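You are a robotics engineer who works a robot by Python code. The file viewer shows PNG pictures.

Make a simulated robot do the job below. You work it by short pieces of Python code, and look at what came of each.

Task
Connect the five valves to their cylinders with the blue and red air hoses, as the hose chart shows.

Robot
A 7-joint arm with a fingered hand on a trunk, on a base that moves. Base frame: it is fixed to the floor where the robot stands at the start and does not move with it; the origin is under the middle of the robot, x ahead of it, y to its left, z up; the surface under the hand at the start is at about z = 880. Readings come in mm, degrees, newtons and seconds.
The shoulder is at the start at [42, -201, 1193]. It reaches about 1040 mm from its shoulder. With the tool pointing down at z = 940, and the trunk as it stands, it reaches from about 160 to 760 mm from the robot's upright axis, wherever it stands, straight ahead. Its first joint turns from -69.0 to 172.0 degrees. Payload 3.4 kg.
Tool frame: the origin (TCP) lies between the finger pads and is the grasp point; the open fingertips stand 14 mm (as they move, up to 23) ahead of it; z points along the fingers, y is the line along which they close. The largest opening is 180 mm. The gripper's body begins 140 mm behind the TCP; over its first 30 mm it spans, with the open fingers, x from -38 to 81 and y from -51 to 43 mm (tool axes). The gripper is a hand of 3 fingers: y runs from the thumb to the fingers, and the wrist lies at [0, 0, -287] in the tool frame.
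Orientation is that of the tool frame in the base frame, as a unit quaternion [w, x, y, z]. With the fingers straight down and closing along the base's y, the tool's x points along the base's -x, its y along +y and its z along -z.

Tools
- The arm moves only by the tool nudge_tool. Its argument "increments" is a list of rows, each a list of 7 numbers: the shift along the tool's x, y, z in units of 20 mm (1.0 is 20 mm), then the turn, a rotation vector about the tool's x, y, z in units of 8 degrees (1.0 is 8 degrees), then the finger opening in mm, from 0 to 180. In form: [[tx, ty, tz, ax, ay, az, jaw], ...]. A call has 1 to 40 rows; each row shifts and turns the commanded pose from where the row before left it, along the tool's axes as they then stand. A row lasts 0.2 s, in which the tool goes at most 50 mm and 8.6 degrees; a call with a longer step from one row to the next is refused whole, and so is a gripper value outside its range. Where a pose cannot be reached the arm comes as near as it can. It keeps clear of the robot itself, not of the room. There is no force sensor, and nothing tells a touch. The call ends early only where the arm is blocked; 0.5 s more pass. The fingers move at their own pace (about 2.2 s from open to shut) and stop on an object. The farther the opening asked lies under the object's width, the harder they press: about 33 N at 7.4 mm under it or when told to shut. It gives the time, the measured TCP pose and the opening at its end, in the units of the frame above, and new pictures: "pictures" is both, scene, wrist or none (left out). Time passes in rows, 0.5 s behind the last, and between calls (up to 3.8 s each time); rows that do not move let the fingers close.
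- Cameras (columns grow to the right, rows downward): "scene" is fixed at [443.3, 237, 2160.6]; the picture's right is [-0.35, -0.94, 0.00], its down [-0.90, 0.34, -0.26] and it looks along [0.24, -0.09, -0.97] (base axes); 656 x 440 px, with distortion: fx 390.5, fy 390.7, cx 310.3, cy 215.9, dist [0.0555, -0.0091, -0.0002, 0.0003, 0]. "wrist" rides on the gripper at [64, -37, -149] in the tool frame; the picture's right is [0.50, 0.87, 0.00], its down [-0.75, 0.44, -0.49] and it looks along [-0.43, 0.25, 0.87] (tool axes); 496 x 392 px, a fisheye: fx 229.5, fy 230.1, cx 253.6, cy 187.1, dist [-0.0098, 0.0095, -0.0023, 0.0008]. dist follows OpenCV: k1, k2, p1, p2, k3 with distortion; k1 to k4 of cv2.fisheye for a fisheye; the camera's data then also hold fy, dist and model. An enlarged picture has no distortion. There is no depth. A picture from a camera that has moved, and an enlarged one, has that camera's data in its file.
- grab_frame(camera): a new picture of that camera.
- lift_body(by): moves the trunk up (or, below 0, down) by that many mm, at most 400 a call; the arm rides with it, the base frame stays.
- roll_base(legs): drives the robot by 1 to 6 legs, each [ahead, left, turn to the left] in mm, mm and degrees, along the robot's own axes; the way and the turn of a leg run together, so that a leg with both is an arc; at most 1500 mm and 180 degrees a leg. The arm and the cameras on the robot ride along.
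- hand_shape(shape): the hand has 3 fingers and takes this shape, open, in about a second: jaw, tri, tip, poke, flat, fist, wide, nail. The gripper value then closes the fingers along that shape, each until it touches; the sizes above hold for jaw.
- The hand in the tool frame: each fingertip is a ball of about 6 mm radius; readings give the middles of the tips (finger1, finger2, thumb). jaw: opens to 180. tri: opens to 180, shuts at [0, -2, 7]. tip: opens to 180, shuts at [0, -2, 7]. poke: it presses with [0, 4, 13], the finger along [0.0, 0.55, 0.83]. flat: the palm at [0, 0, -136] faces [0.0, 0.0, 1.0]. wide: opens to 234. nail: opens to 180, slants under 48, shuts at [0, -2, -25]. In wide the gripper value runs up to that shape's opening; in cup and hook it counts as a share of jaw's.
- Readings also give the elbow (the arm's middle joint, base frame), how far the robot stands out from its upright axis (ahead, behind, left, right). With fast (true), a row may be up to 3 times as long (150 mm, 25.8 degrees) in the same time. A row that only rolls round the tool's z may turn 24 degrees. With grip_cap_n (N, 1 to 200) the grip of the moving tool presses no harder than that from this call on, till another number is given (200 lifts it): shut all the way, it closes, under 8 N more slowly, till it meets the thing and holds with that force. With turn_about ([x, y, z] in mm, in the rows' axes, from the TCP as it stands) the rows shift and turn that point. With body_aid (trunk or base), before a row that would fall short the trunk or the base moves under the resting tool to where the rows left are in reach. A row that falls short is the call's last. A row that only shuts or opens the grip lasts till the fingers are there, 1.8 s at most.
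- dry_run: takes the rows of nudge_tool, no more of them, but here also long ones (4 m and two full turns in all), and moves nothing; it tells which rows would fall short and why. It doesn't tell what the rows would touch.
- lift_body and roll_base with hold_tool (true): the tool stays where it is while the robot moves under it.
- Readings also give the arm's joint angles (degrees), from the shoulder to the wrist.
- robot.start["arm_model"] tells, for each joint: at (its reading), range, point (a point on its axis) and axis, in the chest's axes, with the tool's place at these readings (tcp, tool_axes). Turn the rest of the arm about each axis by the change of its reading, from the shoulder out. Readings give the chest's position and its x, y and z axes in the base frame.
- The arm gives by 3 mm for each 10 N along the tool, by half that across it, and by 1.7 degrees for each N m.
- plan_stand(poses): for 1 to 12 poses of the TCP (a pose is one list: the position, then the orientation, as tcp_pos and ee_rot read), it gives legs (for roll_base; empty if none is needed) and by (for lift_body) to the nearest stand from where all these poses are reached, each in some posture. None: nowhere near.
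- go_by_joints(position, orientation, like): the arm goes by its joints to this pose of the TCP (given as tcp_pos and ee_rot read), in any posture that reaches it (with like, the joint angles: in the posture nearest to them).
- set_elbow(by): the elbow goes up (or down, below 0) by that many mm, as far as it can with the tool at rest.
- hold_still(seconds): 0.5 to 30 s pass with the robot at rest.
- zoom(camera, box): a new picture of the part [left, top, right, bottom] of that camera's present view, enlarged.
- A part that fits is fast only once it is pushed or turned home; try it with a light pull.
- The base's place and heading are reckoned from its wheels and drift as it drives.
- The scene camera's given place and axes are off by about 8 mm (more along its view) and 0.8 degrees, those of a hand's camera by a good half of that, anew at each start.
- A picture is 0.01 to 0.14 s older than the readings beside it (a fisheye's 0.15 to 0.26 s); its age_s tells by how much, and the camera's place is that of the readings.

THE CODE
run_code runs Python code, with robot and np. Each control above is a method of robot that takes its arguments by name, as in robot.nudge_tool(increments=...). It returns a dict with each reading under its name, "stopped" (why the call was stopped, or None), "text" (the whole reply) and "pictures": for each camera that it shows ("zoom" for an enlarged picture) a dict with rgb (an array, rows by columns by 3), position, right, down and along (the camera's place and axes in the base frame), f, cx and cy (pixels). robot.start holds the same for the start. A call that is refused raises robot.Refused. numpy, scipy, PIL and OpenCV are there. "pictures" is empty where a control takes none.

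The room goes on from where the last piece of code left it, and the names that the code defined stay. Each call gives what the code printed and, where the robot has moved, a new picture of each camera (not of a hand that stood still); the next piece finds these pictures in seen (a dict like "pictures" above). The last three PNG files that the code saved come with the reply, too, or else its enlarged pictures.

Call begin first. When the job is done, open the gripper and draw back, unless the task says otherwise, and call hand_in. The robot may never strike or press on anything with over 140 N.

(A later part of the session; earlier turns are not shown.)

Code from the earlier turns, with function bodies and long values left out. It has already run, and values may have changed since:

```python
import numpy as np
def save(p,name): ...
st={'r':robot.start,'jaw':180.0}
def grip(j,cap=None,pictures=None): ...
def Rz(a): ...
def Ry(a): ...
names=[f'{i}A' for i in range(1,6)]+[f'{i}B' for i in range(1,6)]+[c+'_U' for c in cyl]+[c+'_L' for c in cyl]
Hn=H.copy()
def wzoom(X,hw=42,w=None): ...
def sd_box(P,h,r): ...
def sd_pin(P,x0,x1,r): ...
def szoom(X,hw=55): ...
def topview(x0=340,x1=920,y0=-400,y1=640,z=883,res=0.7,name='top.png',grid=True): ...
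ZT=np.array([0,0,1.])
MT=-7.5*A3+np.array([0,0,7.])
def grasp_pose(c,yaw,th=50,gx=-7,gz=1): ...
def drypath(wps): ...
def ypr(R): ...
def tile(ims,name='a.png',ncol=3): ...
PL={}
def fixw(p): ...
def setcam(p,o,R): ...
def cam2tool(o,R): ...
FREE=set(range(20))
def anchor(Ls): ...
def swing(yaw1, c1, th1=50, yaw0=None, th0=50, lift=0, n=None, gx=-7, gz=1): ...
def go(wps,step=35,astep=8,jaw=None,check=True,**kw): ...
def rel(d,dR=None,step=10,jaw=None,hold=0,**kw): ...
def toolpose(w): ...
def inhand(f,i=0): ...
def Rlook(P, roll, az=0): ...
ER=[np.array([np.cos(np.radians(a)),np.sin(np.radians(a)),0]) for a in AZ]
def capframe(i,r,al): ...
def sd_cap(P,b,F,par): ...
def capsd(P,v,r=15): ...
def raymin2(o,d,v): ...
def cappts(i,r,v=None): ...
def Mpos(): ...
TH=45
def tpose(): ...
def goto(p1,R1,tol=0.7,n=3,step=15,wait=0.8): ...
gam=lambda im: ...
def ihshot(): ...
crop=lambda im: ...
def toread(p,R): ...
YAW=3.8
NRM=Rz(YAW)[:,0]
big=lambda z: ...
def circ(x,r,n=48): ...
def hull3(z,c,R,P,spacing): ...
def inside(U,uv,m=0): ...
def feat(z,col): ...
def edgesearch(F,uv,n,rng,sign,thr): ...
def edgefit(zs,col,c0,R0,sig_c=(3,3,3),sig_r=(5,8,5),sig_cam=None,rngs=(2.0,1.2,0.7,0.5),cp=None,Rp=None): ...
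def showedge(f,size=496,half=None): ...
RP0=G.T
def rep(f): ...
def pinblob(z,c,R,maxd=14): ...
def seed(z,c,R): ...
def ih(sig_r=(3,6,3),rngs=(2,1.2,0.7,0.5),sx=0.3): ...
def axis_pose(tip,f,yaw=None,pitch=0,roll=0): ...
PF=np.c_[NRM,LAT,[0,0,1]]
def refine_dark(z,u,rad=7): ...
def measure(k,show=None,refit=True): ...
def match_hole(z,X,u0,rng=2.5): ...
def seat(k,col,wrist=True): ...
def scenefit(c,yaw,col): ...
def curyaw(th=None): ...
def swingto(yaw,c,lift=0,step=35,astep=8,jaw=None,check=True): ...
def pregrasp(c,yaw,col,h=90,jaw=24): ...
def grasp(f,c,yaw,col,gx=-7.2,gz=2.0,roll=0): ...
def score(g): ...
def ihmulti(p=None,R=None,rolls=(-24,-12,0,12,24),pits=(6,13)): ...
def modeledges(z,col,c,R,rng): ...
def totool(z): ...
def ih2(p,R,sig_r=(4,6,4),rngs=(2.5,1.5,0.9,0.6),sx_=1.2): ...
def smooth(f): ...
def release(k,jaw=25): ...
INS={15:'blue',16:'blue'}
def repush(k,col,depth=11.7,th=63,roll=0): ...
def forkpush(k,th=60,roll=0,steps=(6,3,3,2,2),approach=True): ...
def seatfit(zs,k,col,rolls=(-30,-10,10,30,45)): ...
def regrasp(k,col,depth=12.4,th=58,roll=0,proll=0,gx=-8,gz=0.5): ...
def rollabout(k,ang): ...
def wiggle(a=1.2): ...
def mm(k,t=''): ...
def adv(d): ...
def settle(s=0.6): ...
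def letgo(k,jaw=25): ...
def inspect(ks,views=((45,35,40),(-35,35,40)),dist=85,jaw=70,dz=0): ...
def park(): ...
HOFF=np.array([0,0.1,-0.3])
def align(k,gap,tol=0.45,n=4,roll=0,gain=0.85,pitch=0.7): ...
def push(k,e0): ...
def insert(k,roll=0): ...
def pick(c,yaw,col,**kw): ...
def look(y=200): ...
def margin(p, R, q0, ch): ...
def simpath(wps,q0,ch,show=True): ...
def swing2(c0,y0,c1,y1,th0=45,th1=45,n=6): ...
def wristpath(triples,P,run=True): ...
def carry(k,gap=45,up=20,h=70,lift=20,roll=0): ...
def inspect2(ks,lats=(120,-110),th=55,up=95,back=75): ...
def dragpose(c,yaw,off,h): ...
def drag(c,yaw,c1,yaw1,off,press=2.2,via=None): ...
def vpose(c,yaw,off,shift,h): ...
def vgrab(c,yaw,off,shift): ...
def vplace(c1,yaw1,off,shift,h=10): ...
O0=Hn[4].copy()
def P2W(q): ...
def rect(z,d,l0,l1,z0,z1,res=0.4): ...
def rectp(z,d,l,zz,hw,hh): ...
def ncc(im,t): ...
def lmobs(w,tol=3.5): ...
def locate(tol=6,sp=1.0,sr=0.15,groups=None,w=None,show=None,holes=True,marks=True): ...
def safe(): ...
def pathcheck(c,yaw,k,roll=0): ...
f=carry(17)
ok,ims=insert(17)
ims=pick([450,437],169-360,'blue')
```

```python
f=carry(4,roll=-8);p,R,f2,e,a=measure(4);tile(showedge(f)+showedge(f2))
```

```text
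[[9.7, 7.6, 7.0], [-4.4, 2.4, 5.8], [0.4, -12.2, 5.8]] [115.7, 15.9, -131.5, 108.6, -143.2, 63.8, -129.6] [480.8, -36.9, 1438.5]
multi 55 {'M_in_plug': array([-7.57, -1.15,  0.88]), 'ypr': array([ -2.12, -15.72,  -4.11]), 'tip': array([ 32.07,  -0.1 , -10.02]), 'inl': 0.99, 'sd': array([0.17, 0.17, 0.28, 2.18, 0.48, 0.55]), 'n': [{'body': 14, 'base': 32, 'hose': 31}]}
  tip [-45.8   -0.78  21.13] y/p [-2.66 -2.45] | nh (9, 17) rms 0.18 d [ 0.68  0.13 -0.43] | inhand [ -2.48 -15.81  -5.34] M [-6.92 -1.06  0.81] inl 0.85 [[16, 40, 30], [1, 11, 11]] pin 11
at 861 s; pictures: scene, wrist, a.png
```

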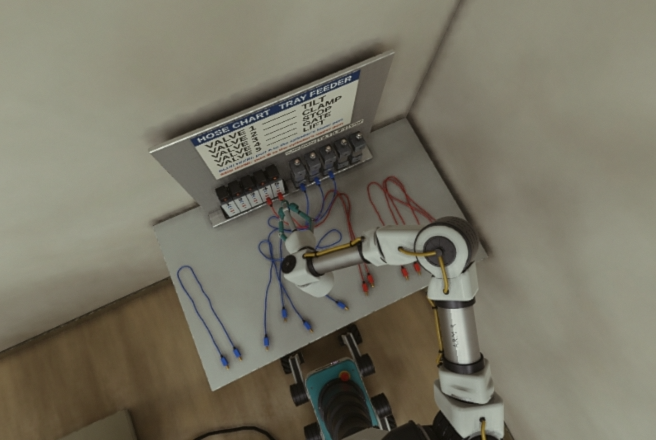

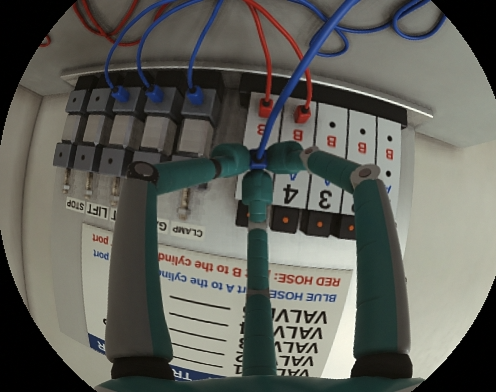

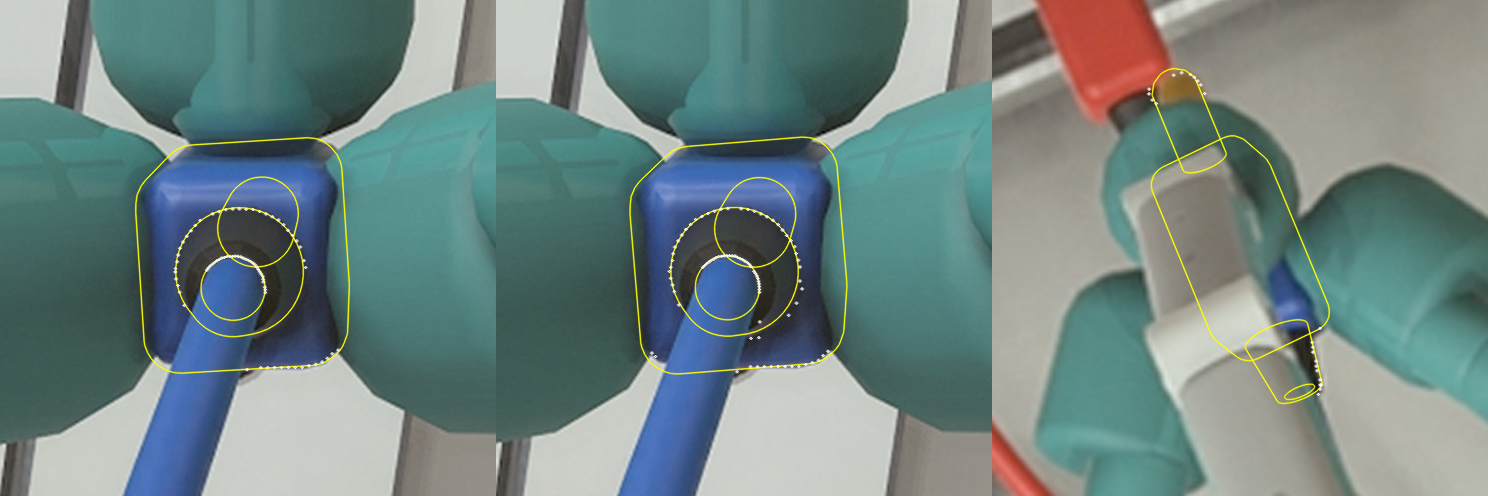

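```python
ok,ims=insert(4,roll=-18);print(ok);tile(ims,ncol=4)
if ok:
    safe();go([grasp_pose([760,40,1100],YAW,58)]);settle();topview(x0=380,x1=900,y0=-50,y1=620,res=0.6)
```

```text
tip [-45.82  -0.84  21.16] y/p [-2.74 -2.42] | nh (9, 17) rms 0.17 d [ 0.68  0.12 -0.43] | inhand [ -2.58 -15.79  -5.31] M [-6.91 -1.05  0.8 ] inl 0.92 [[14, 36, 31], [3, 8, 9]] pin 8
  tip [-12.63  -0.53  -0.63] y/p [-0.14  1.65] | nh (7, 13) rms 0.24 d [-0.29 -0.14  0.19] | inhand [ -2.88 -15.02  -3.37] M [-6.8  -0.99  0.67] inl 0.92 [[18, 32, 31], [5, 8, 25]] pin 8
  tip [-11.35   0.68   0.73] y/p [-0.21  1.75] | nh (9, 12) rms 0.20 d [0.6  0.32 0.25] | inhand [ -2.99 -14.95  -4.1 ] M [-6.6  -0.94  0.65] inl 0.90 [[15, 34, 31], [4, 5, 21]] pin 5
aligned [-11.34   0.51   0.82] [-0.3   0.76]
  tip [-11.12   0.1    0.71] y/p [-0.96  1.76] | nh (9, 12) rms 0.20 d [0.6  0.32 0.25] | inhand [ -3.74 -15.16  -4.37] M [-6.83 -0.82  0.72] inl 0.92 [[15, 31, 31], [5, 7, 18]] pin 7
  tip [-3.82  1.95 -0.34] y/p [1.48 0.62] | nh (10, 10) rms 0.28 d [ 0.09 -1.27 -0.48] | inhand [ -2.59 -14.77  -5.91] M [-6.41 -0.99  0.71] inl 0.83 [[15, 38, 31], [7, 17, 19]] pin 17
  tip [-3.92 -0.34 -1.12] y/p [-0.44  0.11] | nh (11, 12) rms 0.27 d [ 0.36  0.42 -0.42] | inhand [ -2.86 -15.35  -6.81] M [-6.36 -0.99  0.73] inl 0.88 [[14, 37, 32], [6, 14, 18]] pin 14
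  tip [-3.   -0.14 -0.29] y/p [-0.58  0.15] | nh (10, 12) rms 0.18 d [ 0.03 -0.64  0.15] | inhand [ -3.01 -15.36  -4.92] M [-6.68 -1.01  0.66] inl 0.93 [[14, 32, 32], [5, 13, 18]] pin 13
aligned [-3.   -0.19  0.15] [-0.51 -0.35]
  tip [5.17 0.04 0.16] y/p [-1.12  0.45] | nh (11, 9) rms 0.32 d [-0.05  0.73  0.05] | inhand [ -3.7  -15.19  -2.31] M [-6.69 -1.03  0.96] inl 0.96 [[13, 32, 29], [1, 6, 21]] pin 6
    entered cmd 6.5 M [-27.54   0.03   1.14]
   rear offset [0.7  0.15]
  tip [13.39  0.66 -0.06] y/p [ 0.48 -0.16] | nh (10, 9) rms 0.23 d [-0.76  0.47 -0.28] | inhand [ -1.99 -15.19  -1.93] M [-5.59 -0.71  1.16] inl 0.90 [[17, 35, 31], [1, 7, 21]] pin 7
    pushed cmd 19.0 M [-18.18   0.11   1.35]
  tip [14.19  0.57 -0.57] y/p [ 0.46 -0.83] | nh (7, 9) rms 0.28 d [0.57 1.06 0.45] | inhand [ -1.82 -15.87  -4.41] M [-5.27 -0.73  1.27] inl 0.92 [[11, 40, 30], [1, 4, 21]] pin 4
    wiggled cmd 19.0 M [-17.05   0.12   1.34]
  tip [14.72  0.28 -0.79] y/p [ 0.2  -1.01] | nh (10, 9) rms 0.22 d [0.59 0.98 0.4 ] | inhand [ -2.01 -16.1   -4.83] M [-5.27 -0.6   1.39] inl 0.91 [[15, 34, 30], [2, 24]] pin 2
    wiggled cmd 20.8 M [-16.52   0.14   1.28]
  tip [14.25  0.02  0.01] y/p [0.   0.14] | nh (10, 9) rms 0.23 d [ 1.33 -0.34  0.63] | inhand [ -2.57 -15.32  -3.  ] M [-5.79 -0.67  1.  ] inl 0.86 [[11, 35, 28], [3, 4, 18]] pin 4
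    pulled cmd 13.1 M [-17.54  -0.26   1.1 ]
True
at 895 s; pictures: scene, wrist, a.png, top.png
```

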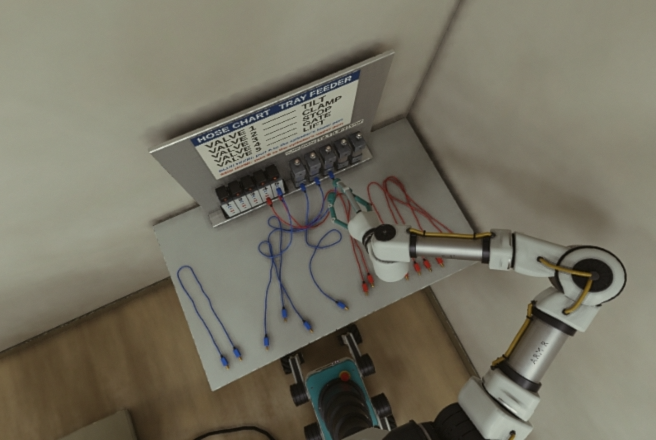

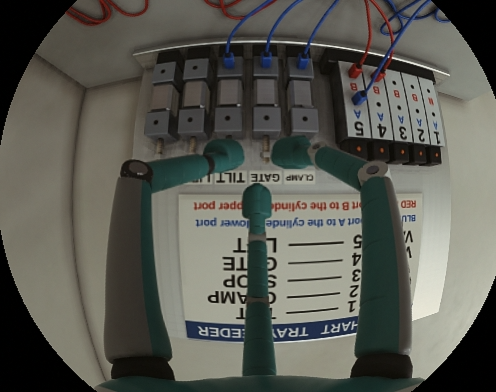

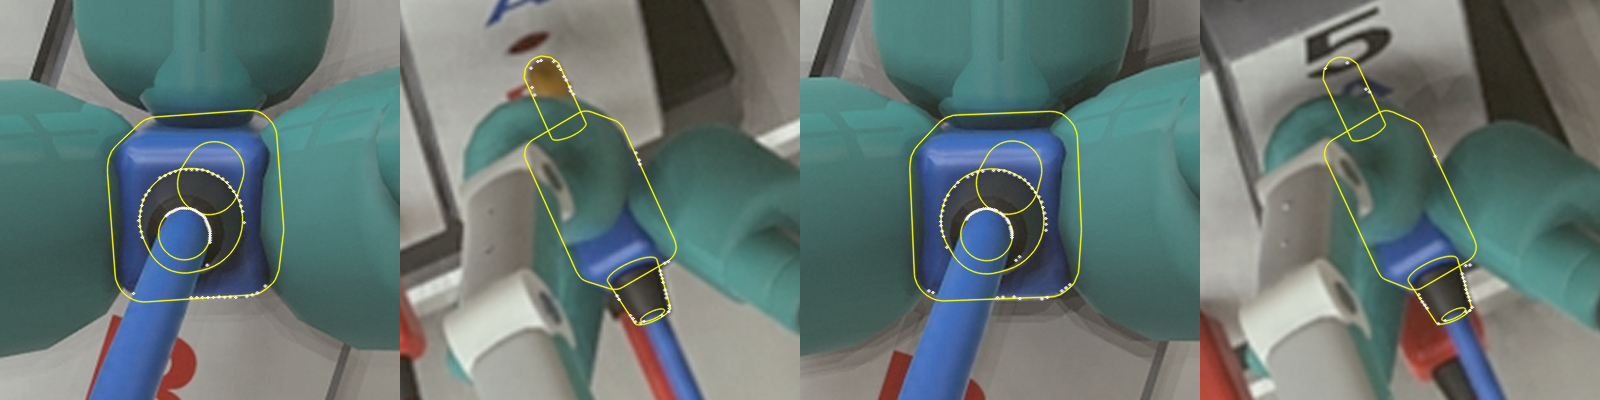

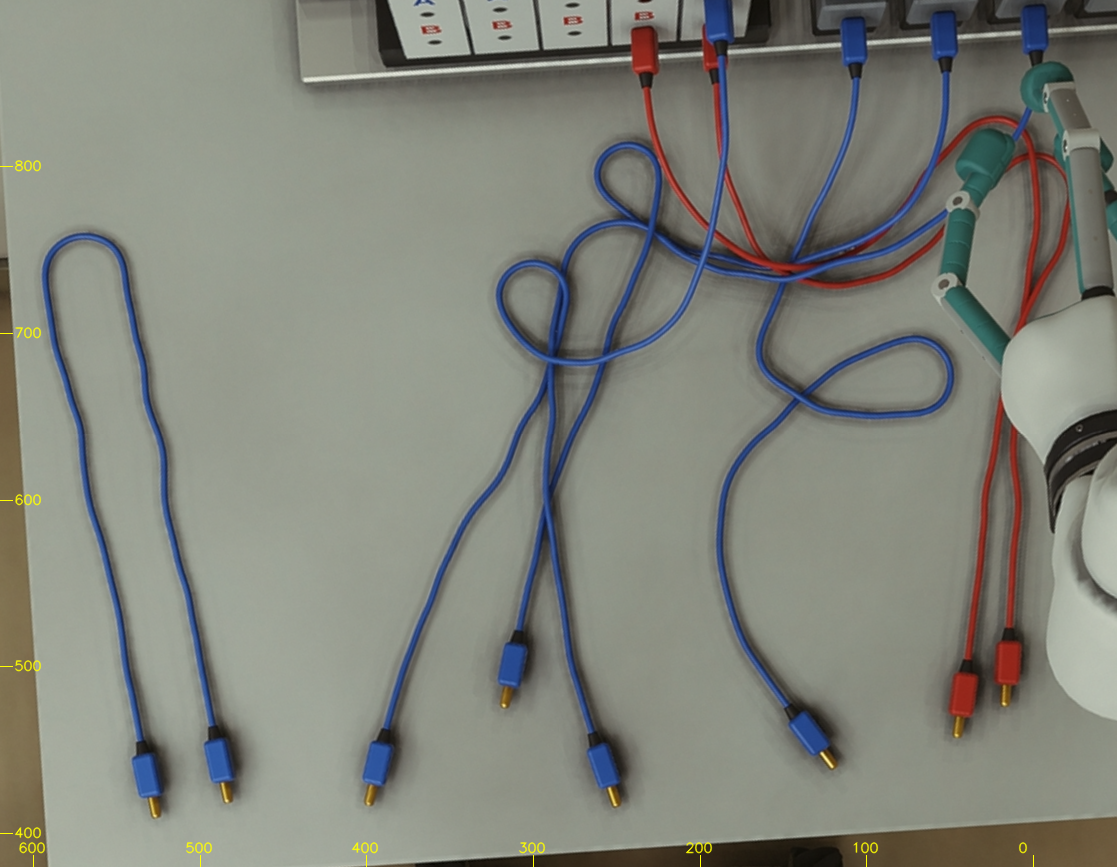

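```python
print(pathcheck([443,393],169-360,18,0));ims=pick([443,393],169-360,'blue');tile(ims)
```

```text
every row is in reach
scene fit [442.41 393.04 886.3 ] -192.2 0.9 174
wrist fit [ 3.6   0.8  -0.53] [-0.99  0.4   0.03] 0.82 [{'body': 111, 'pin': 13, 'base': 23, 'hose': 28}] [88.0, 4.4, -118.9, 69.7, -37.8, 79.2, 0.4]
above: M [-8.59  0.03 15.38] z 14.5 0.81
down 2.6321841468311504 1.9486476673222342 [[16.4, 9.2, 6.5], [-15.4, 9.3, 6.5], [-0.6, -17.1, 7.4]]
held 15.7 [[12.4, 5.3, 6.6], [-1.7, 1.6, 2.9], [0.4, -12.4, 6.0]]
{'M_in_plug': array([-7.9 , -1.17,  1.34]), 'ypr': array([  0.31, -13.98,  -1.27]), 'tip': array([32.56,  1.32, -9.51]), 'inl': 0.91, 'sd': array([0.2 , 0.21, 0.32, 1.87, 0.54, 0.69]), 'n': [{'body': 11, 'base': 16, 'hose': 29}]}
at 913 s; pictures: scene, wrist, a.png
```

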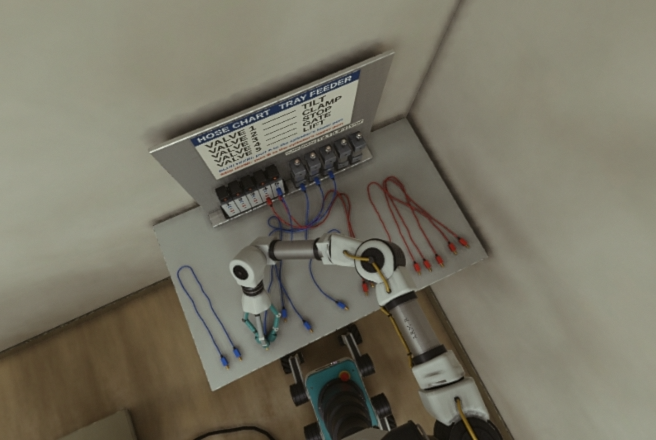

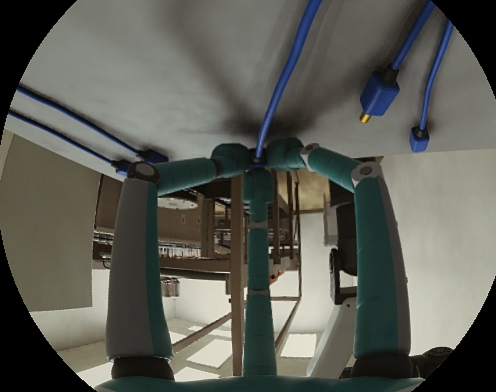

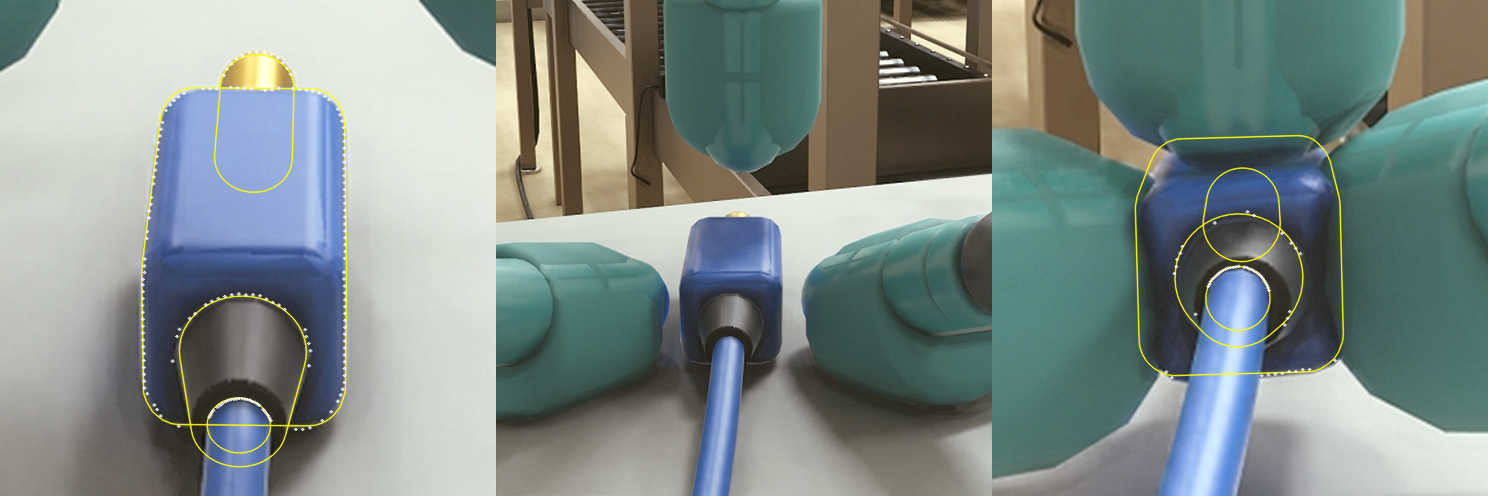

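```python
rel([0,0,70],step=14)
go(swing(YAW,np.array([720,150,1000.]),th1=55,th0=TH,yaw0=curyaw(),lift=20),step=25,astep=7);st['yaw']=YAW;settle()
go([grasp_pose([760,30,990],YAW,58)],step=15);r=settle();print(r['joint angles'],r['fingertips'])
topview(x0=380,x1=900,y0=-50,y1=620,res=0.6);
```

```text
[108.2, 52.7, -126.0, 120.6, -159.2, 54.2, -141.8] [[9.5, 7.4, 6.2], [1.0, -0.4, 2.4], [0.1, -11.2, 5.2]]
at 929 s; pictures: scene, wrist, top.png
```

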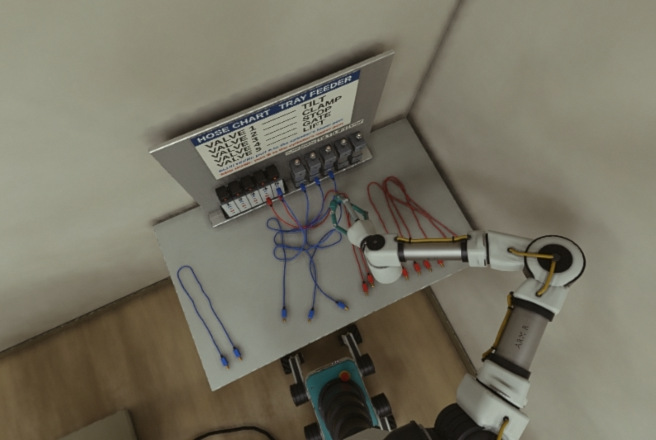

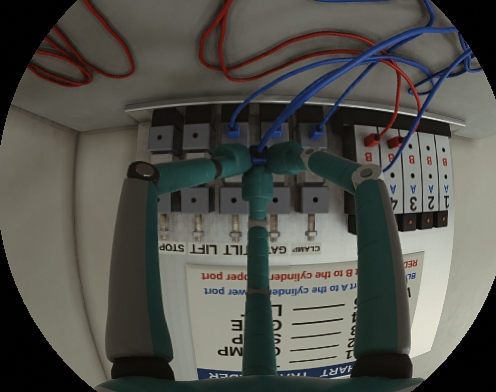

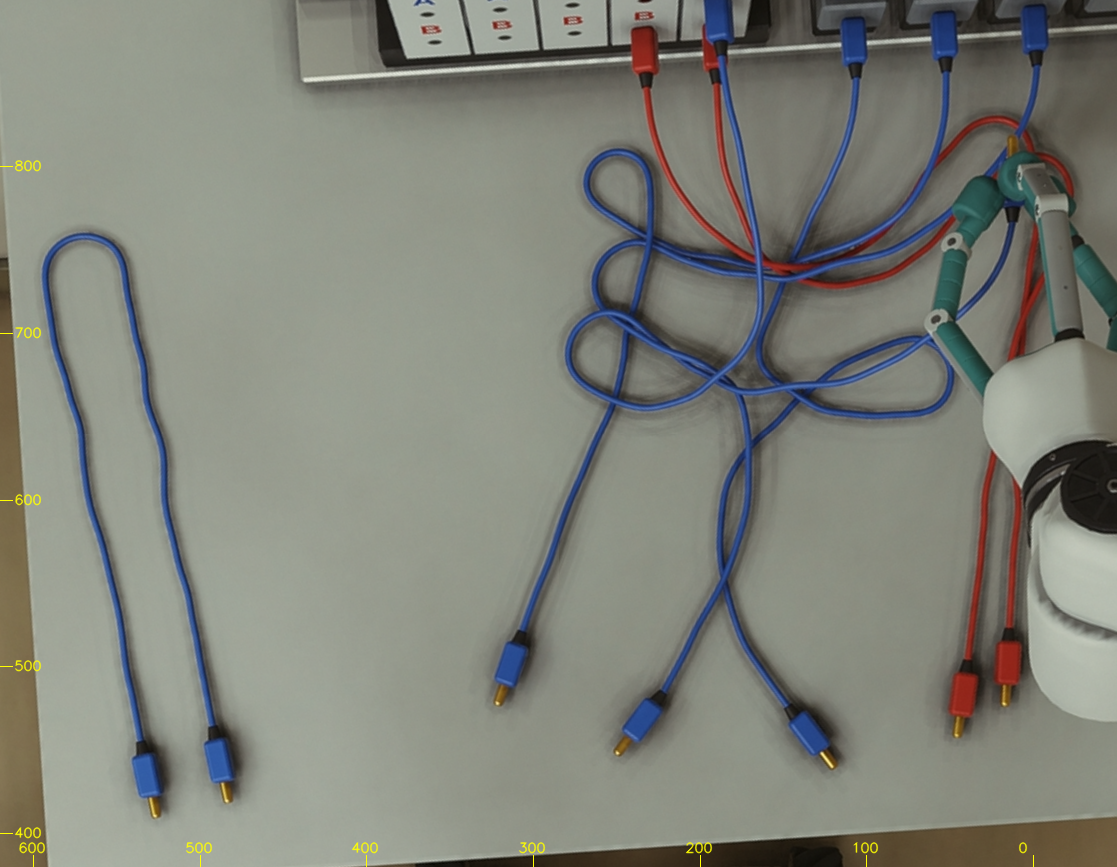

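```python
def standoff(k,gap=45,up=20,roll=0):
    go([axis_pose(Hn[k]-gap*NRM+[0,0,up],dict(c=MT-RP0@Ry(14)@np.array([-7.6,-0.7,2]),R=RP0@Ry(14)),roll=roll)],step=12,astep=5);r=settle(1);print(r['fingertips'],r['joint angles'],r['elbow'])
    return ihmulti(rolls=(-15,0,15),pits=(10,17))
f=standoff(18);print(drypath([axis_pose(Hn[18]+20*NRM,f)]))
p,R,f2,e,a=measure(18);tile(showedge(f)+showedge(f2))
```

```text
[[9.5, 7.4, 6.2], [-0.6, -0.1, 2.8], [-0.6, -10.6, 5.7]] [103.9, 58.7, -125.0, 109.4, -162.3, 40.4, -147.2] [351.4, -271.2, 1323.2]
multi 51 {'M_in_plug': array([-7.42, -1.8 ,  3.79]), 'ypr': array([-2.08, -7.94, -4.05]), 'tip': array([32.59,  0.34, -8.49]), 'inl': 0.94, 'sd': array([0.17, 0.18, 0.29, 2.56, 0.49, 0.58]), 'n': [{'body': 15, 'base': 31, 'hose': 32}]}
every row is in reach
  tip [-45.03   0.06  21.01] y/p [-3.17  6.42] | nh (4, 11) rms 0.27 d [-0.97 -0.57 -0.91] | inhand [-3.15 -7.64 -3.93] M [-7.3  -1.55  3.72] inl 0.91 [[14, 32, 30], [12, 26, 25]] pin 26
at 932 s; pictures: scene, wrist, a.png
```

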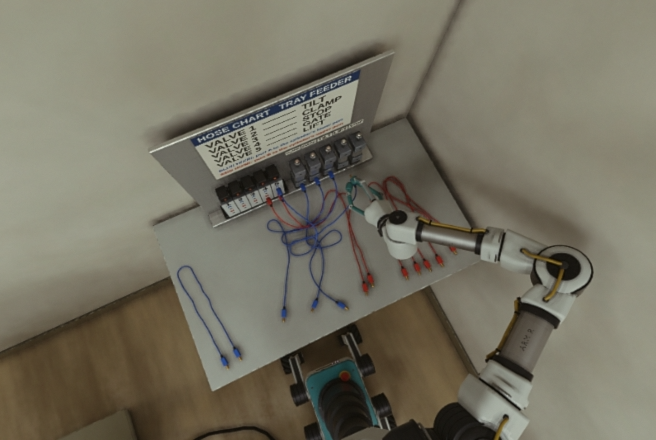

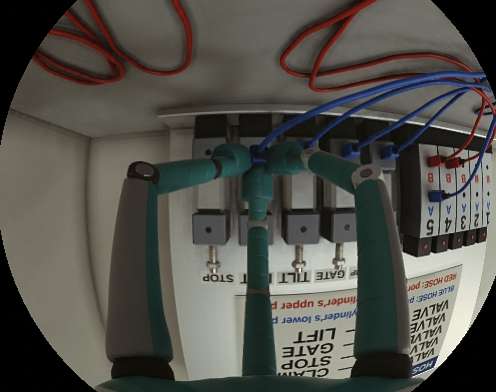

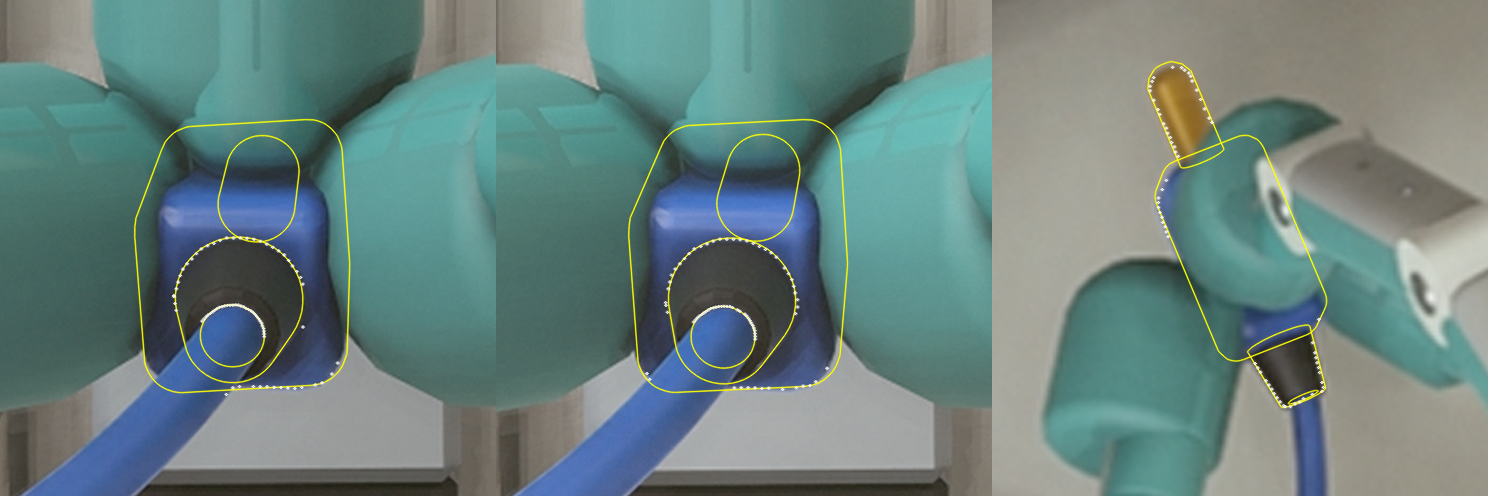

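```python
ok,ims=insert(18);print(ok,st['r']['joint angles']);tile(ims,ncol=4)
```

```text
tip [-45.57   0.08  20.87] y/p [-3.14  6.12] | nh (4, 11) rms 0.27 d [-0.95 -0.57 -0.93] | inhand [-3.12 -7.94 -5.01] M [-6.76 -1.58  3.6 ] inl 0.85 [[12, 32, 29], [11, 26, 21]] pin 26
  tip [-10.76  -0.47   1.05] y/p [-2.15  4.26] | nh (2, 7) rms 0.22 d [ 0.55  0.37 -0.39] | inhand [-5.22 -4.11 -5.14] M [-7.67 -2.27  4.33] inl 0.89 [[13, 28, 33], [7, 22, 21]] pin 22
  tip [-11.89   0.59   1.94] y/p [0.8  4.62] | nh (2, 7) rms 0.22 d [-0.13  0.83  0.53] | inhand [-4.44 -2.45 -5.82] M [-7.54 -1.85  4.94] inl 0.89 [[10, 26, 30], [9, 25, 24]] pin 25
aligned [-11.79   0.5    0.54] [0.81 1.54]
  tip [-12.04   0.65   1.83] y/p [0.89 4.43] | nh (2, 7) rms 0.22 d [-0.13  0.83  0.53] | inhand [-4.35 -2.64 -6.64] M [-7.41 -1.92  4.9 ] inl 0.90 [[11, 31, 28], [11, 21, 24]] pin 21
  tip [-1.57  0.39  3.52] y/p [0.46 7.27] | nh (2, 5) rms 0.18 d [ 0.36 -0.57  0.46] | inhand [-3.96  3.69 -3.37] M [-7.48 -1.68  5.37] inl 0.90 [[12, 31, 31], [3, 14, 26]] pin 14
  tip [-3.64  0.41  3.73] y/p [1.8  7.94] | nh (3, 5) rms 0.22 d [-0.26 -1.3  -1.24] | inhand [-2.24  6.83 -3.85] M [-7.4  -1.57  5.78] inl 0.92 [[11, 26, 28], [2, 14, 26]] pin 14
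  tip [-3.69  0.89  3.54] y/p [-0.61  8.59] | nh (3, 2) rms 0.22 d [ 0.07 -0.18  0.27] | inhand [-2.46  9.43 -4.37] M [-7.6  -1.67  6.07] inl 0.96 [[11, 27, 30], [2, 8, 25]] pin 8
aligned [-3.44  0.79  1.87] [-0.6   5.11]
poor alignment
False [116.8, 40.7, -146.4, 88.0, -117.8, 20.9, -171.5]
at 959 s; pictures: scene, wrist, a.png
```

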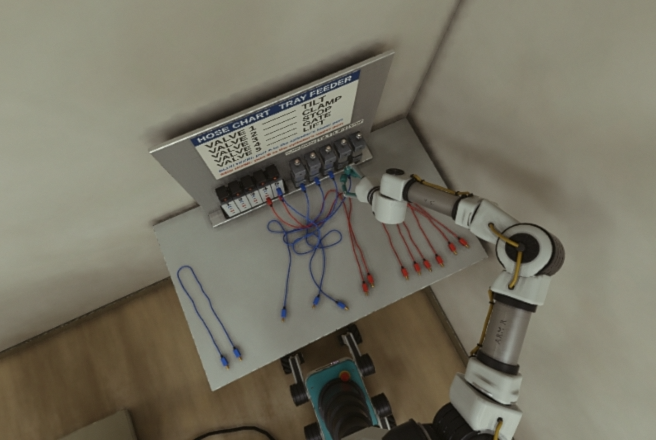

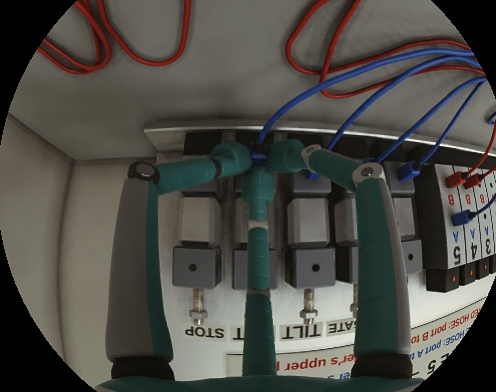

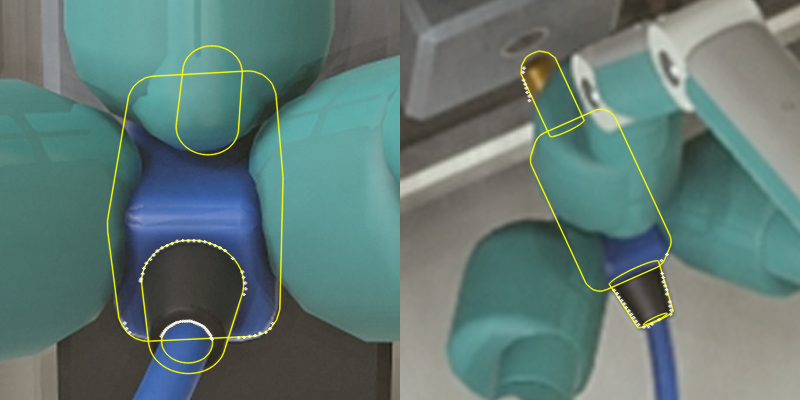

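```python
for i in range(3):
    p,R,f,e,a=measure(18);d=-(e-HOFF)+[-1.5,0,-0.3]
    if np.hypot(d[1],d[2])<0.5: break
    rel(PF@d,step=4);settle(0.5)
st['cmd']=e[0]
adv(5.5-e[0]);p,R,f,e,a,m=mm(18);ims=showedge(f,400);print(st['r']['fingertips'],st['r']['joint angles'])
if e[0]>3:
    b=(p+R@(f['c']-13*f['R'][:,0])-Hn[18])@PF-HOFF;cor=np.clip(-0.9*b,-3,3);cor[0]=4;print(b)
    rel(PF@cor,step=2);st['cmd']+=4;settle();p,R,f,e,a,m=mm(18);ims+=showedge(f,400)
tile(ims,ncol=4)
```

```text
tip [-3.71  1.3   4.08] y/p [0.07 9.72] | nh (3, 2) rms 0.22 d [ 0.03 -0.13  0.27] | inhand [-1.77 10.56 -3.34] M [-7.6  -1.54  6.22] inl 0.93 [[12, 27, 27], [1, 9, 27]] pin 9
  tip [-1.43  0.77 -0.53] y/p [ 0.23 10.01] | nh (3, 2) rms 0.19 d [-0.14 -0.3  -0.04] | inhand [-1.69 10.8  -3.08] M [-7.36 -1.5   6.01] inl 0.89 [[13, 25, 27], [4, 8, 25]] pin 8
  tip [-1.84  0.38 -1.43] y/p [-0.43 10.05] | nh (3, 2) rms 0.24 d [-0.26 -0.51  0.1 ] | inhand [-2.34 10.85  0.71] M [-7.19 -1.62  6.74] inl 0.88 [[10, 29, 25], [12, 7, 23]] pin 7
  tip [ 2.36  0.01 -0.44] y/p [-0.39  6.22] | nh (3, 2) rms 0.22 d [-0.6  -0.17  0.18] | inhand [-2.31  7.04  0.81] M [-8.44 -1.28  4.61] inl 0.91 [[9], [2]] pin 0
     cmd 5.5 M [-32.38  -1.08   0.4 ]
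[[10.0, 6.1, 7.2], [-9.6, 6.0, 7.3], [0.8, -11.1, 7.4]] [116.0, 40.0, -146.6, 86.5, -117.0, 20.0, -172.0]
at 980 s; pictures: scene, wrist, a.png
```

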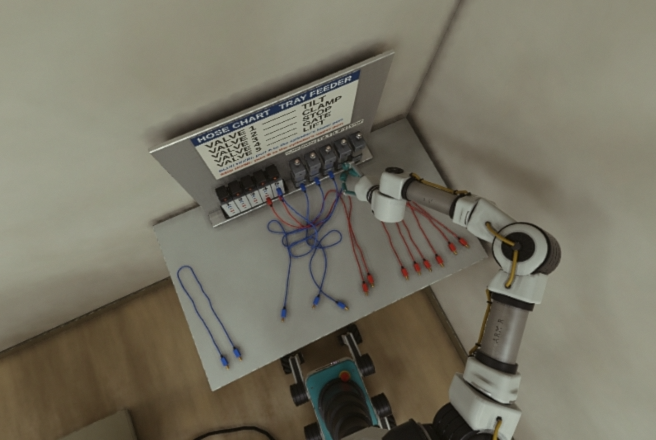

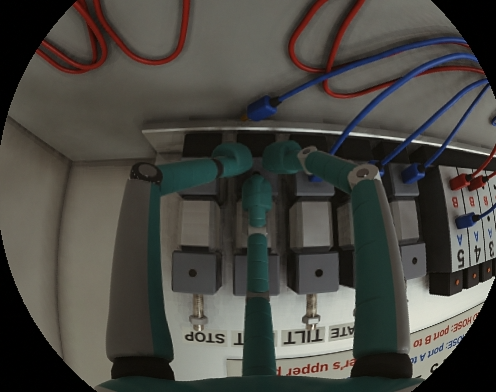

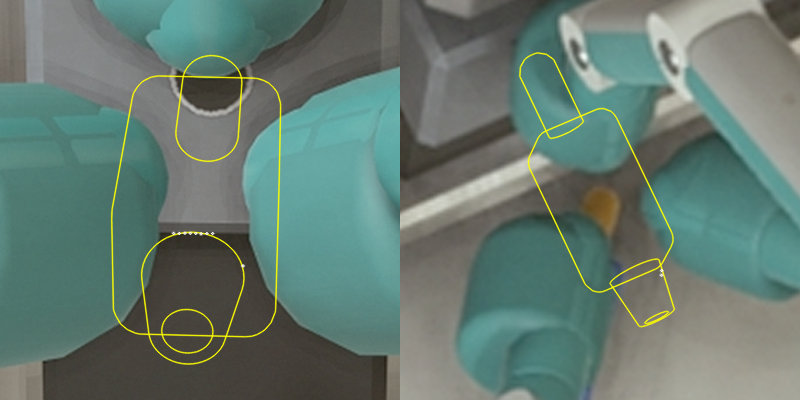

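```python
grip(24);rel(-30*NRM+[0,0,40],step=10)
go([grasp_pose([760,-30,1040],YAW,50)]);go([grasp_pose([740,120,1090],YAW,55)]);settle(1)
topview(x0=380,x1=920,y0=-200,y1=420,res=0.55);z=szoom([835,-30,886]);save(z,'a.png')
```

```text
at 986 s; pictures: scene, wrist, top.png, a.png
```

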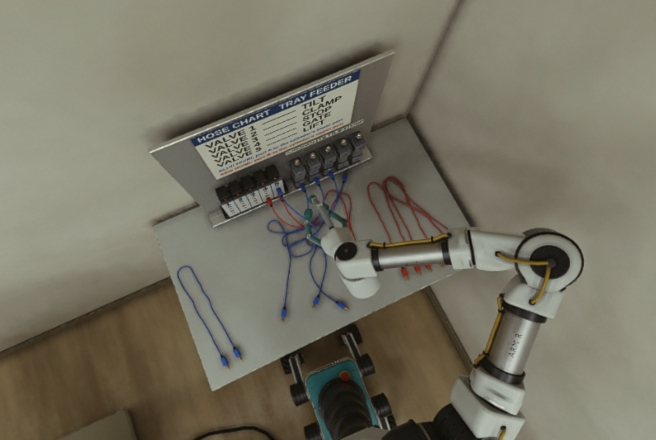

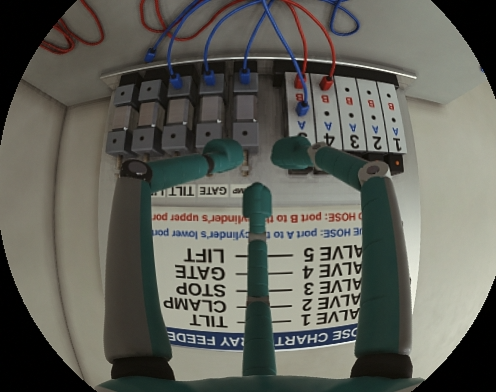

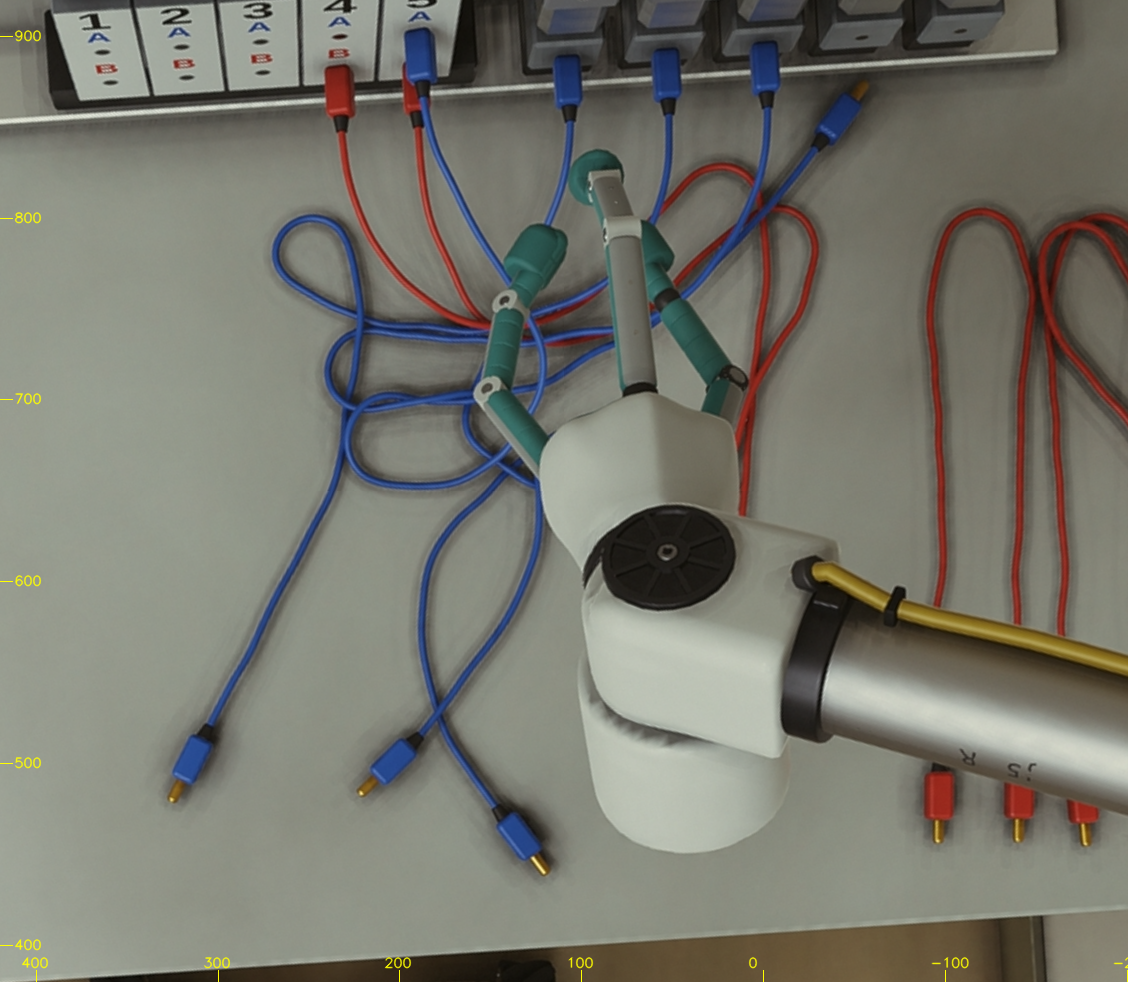

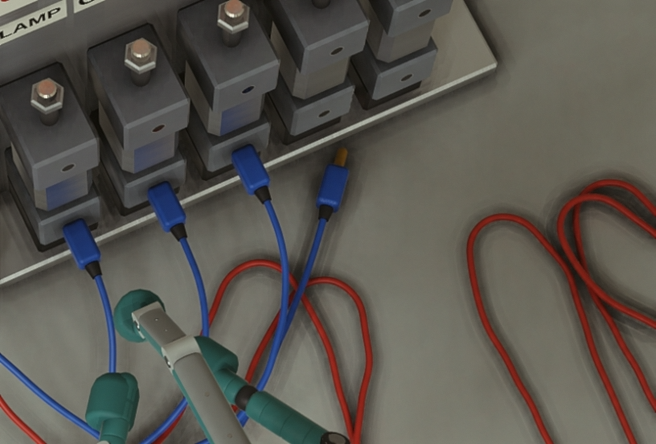

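```python
def skeleton(p,R,r):
    out=[]
    for i in range(3):
        al=np.radians(44 if i<2 else 31);b=ER[i]*r+7*ZT;dj=b+30*(np.sin(al)*ER[i]-np.cos(al)*ZT);kn=ER[i]*(r+43)-70*ZT;base=ER[i]*38-140*ZT
        out.append(np.vstack([np.linspace(b,dj,7),np.linspace(dj,kn,12),np.linspace(kn,base,12)])@R.T+p)
    return np.array(out)
def clearance(p,R,r=18,skip=()):
    Sk=skeleton(p,R,r);res={}
    for k in INS:
        if k in skip: continue
        q=(Sk-(Hn[k]-13*NRM))@PF;d=np.minimum(sd_box(q,np.array([13,7.5,7.5]),2.),sd_pin(q*[-1,1,1],0,24,3.5))-8;res[names[k]]=d.min()
    k=min(res,key=res.get);q=(Sk-O0)@PF
    return k,round(res[k],1),'face',round(-q[...,0].max()-8,1)
cD,yD,g=scenefit([855,-41],-36,'blue')
for yh in (yD,yD+8):
    for off in ([0,-50,16],[0,-25,16],[0,0,16],[0,0,0],[-10,-25,12]):
        print(round(yh),off,clearance(*grasp_pose(cD+PF@off,yh,45,-7.2,1.5)))
go([grasp_pose([660,230,1170],YAW,45)]);print(st['r']['joint angles'])
TONORM=[(-95,72,-100),(-70,48,-62),(-30,18,-30),(20,-15,-10),(50,-45,10),(55,-80,25)]
wristpath(TONORM,np.array([620,280,1200.]),run=False)
```

```text
scene fit [854.14 -40.29 886.3 ] -38.1 0.74 141
-38 [0, -50, 16] ('TILT_L', np.float64(6.0), 'face', np.float64(9.5))
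-38 [0, -25, 16] ('TILT_L', np.float64(-2.0), 'face', np.float64(9.5))
-38 [0, 0, 16] ('TILT_L', np.float64(5.4), 'face', np.float64(9.5))
-38 [0, 0, 0] ('GATE_L', np.float64(9.6), 'face', np.float64(9.5))
-38 [-10, -25, 12] ('TILT_L', np.float64(8.4), 'face', np.float64(19.5))
-30 [0, -50, 16] ('TILT_L', np.float64(17.9), 'face', np.float64(8.6))
-30 [0, -25, 16] ('TILT_L', np.float64(6.9), 'face', np.float64(8.6))
-30 [0, 0, 16] ('TILT_L', np.float64(9.1), 'face', np.float64(8.6))
-30 [0, 0, 0] ('GATE_L', np.float64(21.2), 'face', np.float64(8.6))
-30 [-10, -25, 12] ('TILT_L', np.float64(17.1), 'face', np.float64(18.6))
[134.2, 25.5, -115.0, 118.2, -104.6, 66.1, -146.7]
[ 134.   20. -109.  114.  -95.   72. -100.] [ 618.  277. 1200.] [ 0.64  0.02 -0.76] elbow [ 411.  -64. 1540.] wrist [ 433.  272. 1420.]
[ 136.   32. -121.  109.  -70.   48.  -62.] [ 620.  285. 1199.] [ 0.39  0.35 -0.85] elbow [ 384. -140. 1525.] wrist [ 507.  186. 1444.]
[ 133.   46. -137.  116.  -30.   18.  -30.] [ 625.  289. 1200.] [ 0.29  0.74 -0.6 ] elbow [ 359. -220. 1467.] wrist [ 542.   75. 1373.]
[ 132.   50. -139.  136.   20.  -15.  -10.] [ 627.  285. 1199.] [ 0.48  0.72 -0.5 ] elbow [ 348. -240. 1450.] wrist [ 490.   78. 1343.]
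[ 132.   36. -125.  137.   50.  -45.   10.] [ 656.  292. 1193.] [ 0.62  0.41 -0.67] elbow [ 390. -166. 1493.] wrist [ 477.  174. 1384.]
[ 126.   20. -115.  137.   55.  -80.   25.] [ 652.  290. 1195.] [ 0.79  0.04 -0.61] elbow [ 441.  -66. 1498.] wrist [ 425.  278. 1371.]
at 988 s; pictures: scene, wrist, 2483_zoom.png
```

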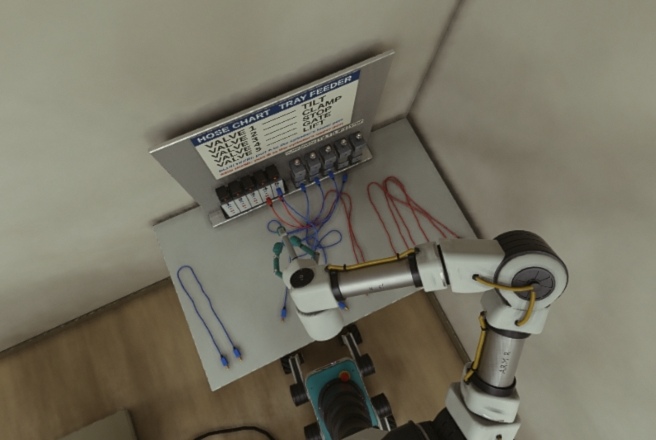

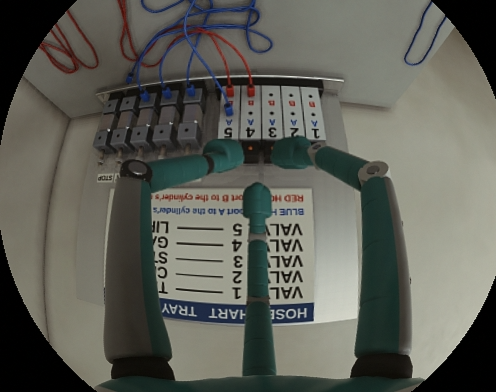

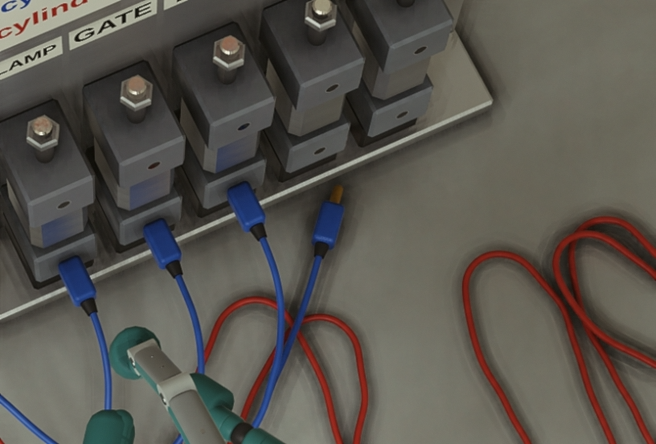

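```python
wristpath(TONORM,np.array([620,280,1200.]))
go([grasp_pose([730,100,1080],YAW,45)]);st['yaw']=YAW
yh=-31
gp=lambda off:grasp_pose(cD+PF@np.array(off,float),yh,45,-7.2,1.5)
wps=[gp([-50,-55,130]),gp([-30,-55,60])];print(drypath(wps+[gp([-12,-55,16]),gp([0,0,14]),gp([0,0,0])]))
go(wps,step=20,astep=6);r=settle(1);st['yaw']=yh;print(r['joint angles'],r['elbow'],r['stands out'])
L=locate(tol=4,sp=0.8,sr=0.1);print(L['n'],L['d']);zA=setcam(wzoom(cD,42,L['w']),L['o'],L['R'])
fD=edgefit([zA,szoom(cD)],'blue',cD,Rz(yD),sig_c=(3,3,1),sig_r=(5,3,5),sig_cam=[0.2,0.2],rngs=(3,2,1.2,0.7));print(fD['c'],ypr(fD['R']),fD['inl'],fD['n'])
tile(showedge(fD,496,28))
```

```text
[ 134.   20. -109.  114.  -95.   72. -100.] [ 618.  277. 1200.] [ 0.64  0.02 -0.76] elbow [ 411.  -64. 1540.] wrist [ 433.  272. 1420.]
[ 136.   32. -121.  109.  -70.   48.  -62.] [ 620.  285. 1199.] [ 0.39  0.35 -0.85] elbow [ 384. -140. 1525.] wrist [ 507.  186. 1444.]
[ 133.   46. -137.  116.  -30.   18.  -30.] [ 625.  289. 1200.] [ 0.29  0.74 -0.6 ] elbow [ 359. -220. 1467.] wrist [ 542.   75. 1373.]
[ 132.   50. -139.  136.   20.  -15.  -10.] [ 627.  285. 1199.] [ 0.48  0.72 -0.5 ] elbow [ 348. -240. 1450.] wrist [ 490.   78. 1343.]
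[ 132.   36. -125.  137.   50.  -45.   10.] [ 656.  292. 1193.] [ 0.62  0.41 -0.67] elbow [ 390. -166. 1493.] wrist [ 477.  174. 1384.]
[ 126.   20. -115.  137.   55.  -80.   25.] [ 652.  290. 1195.] [ 0.79  0.04 -0.61] elbow [ 441.  -66. 1498.] wrist [ 425.  278. 1371.]
  -> [132.1, 20.6, -106.5, 113.9, -95.8, 74.3, -100.1] [618.4, 276.8, 1200.9]
  -> [134.0, 32.7, -117.0, 109.3, -72.6, 50.7, -60.1] [620.4, 284.4, 1199.5]
  -> [132.7, 45.6, -136.3, 116.3, -32.7, 18.1, -26.9] [624.8, 290.0, 1199.1]
  -> [131.9, 49.8, -138.5, 136.4, 20.6, -15.5, -10.5] [626.8, 285.7, 1199.8]
  -> [130.3, 36.6, -123.0, 137.3, 51.2, -47.0, 8.9] [655.8, 292.8, 1194.7]
  -> [127.7, 20.1, -116.0, 137.2, 55.4, -79.1, 25.6] [652.6, 290.4, 1195.5]
every row is in reach
[93.3, 47.4, -122.6, 104.2, 34.2, -69.0, 51.6] [408.6, -222.8, 1303.9] [746.0, 276.0, 267.0, 556.0]
(3, 1) [ 0.16 -0.18  0.51  0.   -0.03 -0.04]
[854.22 -40.17 886.31] [-37.48  -3.53   4.24] 0.8340248962655602 [{'body': 92, 'pin': 21, 'base': 23, 'hose': 30}, {'body': 35, 'pin': 24, 'boot': 16}]
at 1007 s; pictures: scene, wrist, a.png
```

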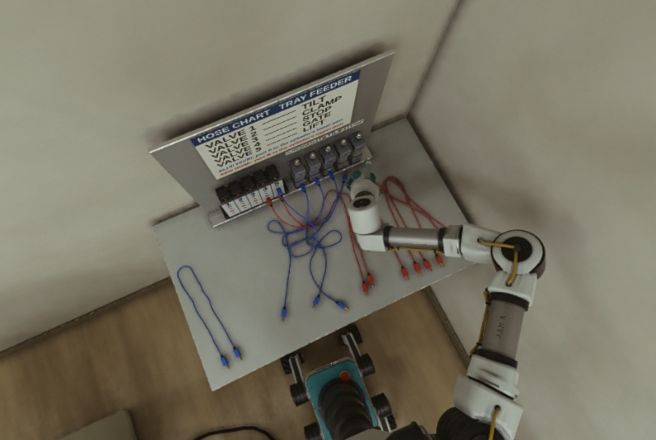

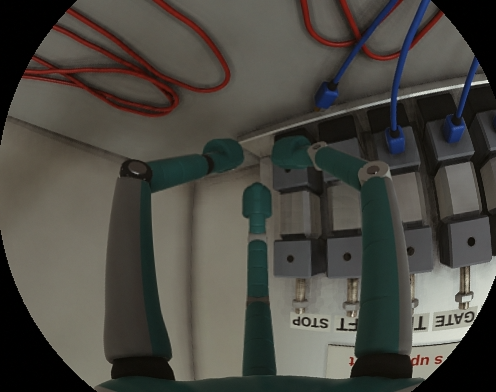

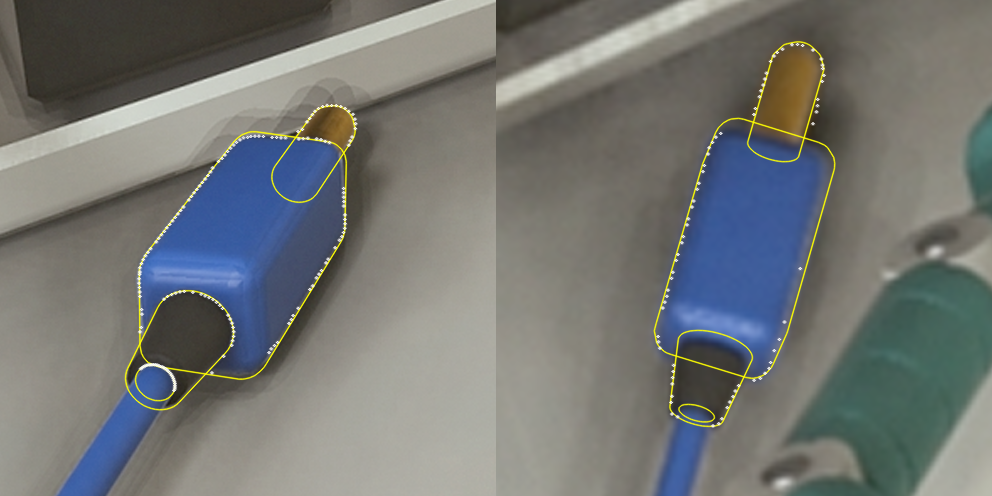

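```python
import inspect as _ins
print({k:v for k,v in st.items() if k!='r'})
print(INS, FREE)
print(cD, fD['c'], ypr(fD['R']))
```

```text
{'jaw': 24, 'yaw': -31, 'cmd': np.float64(5.5), 'th': 60}
{15: 'blue', 16: 'blue', 9: 'red', 8: 'red', 17: 'blue', 4: 'blue'} {0, 1, 2, 3, 5, 6, 7, 10, 11, 12, 13, 14, 18, 19}
[854.14 -40.29 886.3 ] [854.22 -40.17 886.31] [-37.48  -3.53   4.24]
at 1007 s; pictures: none, as the robot has not moved
```

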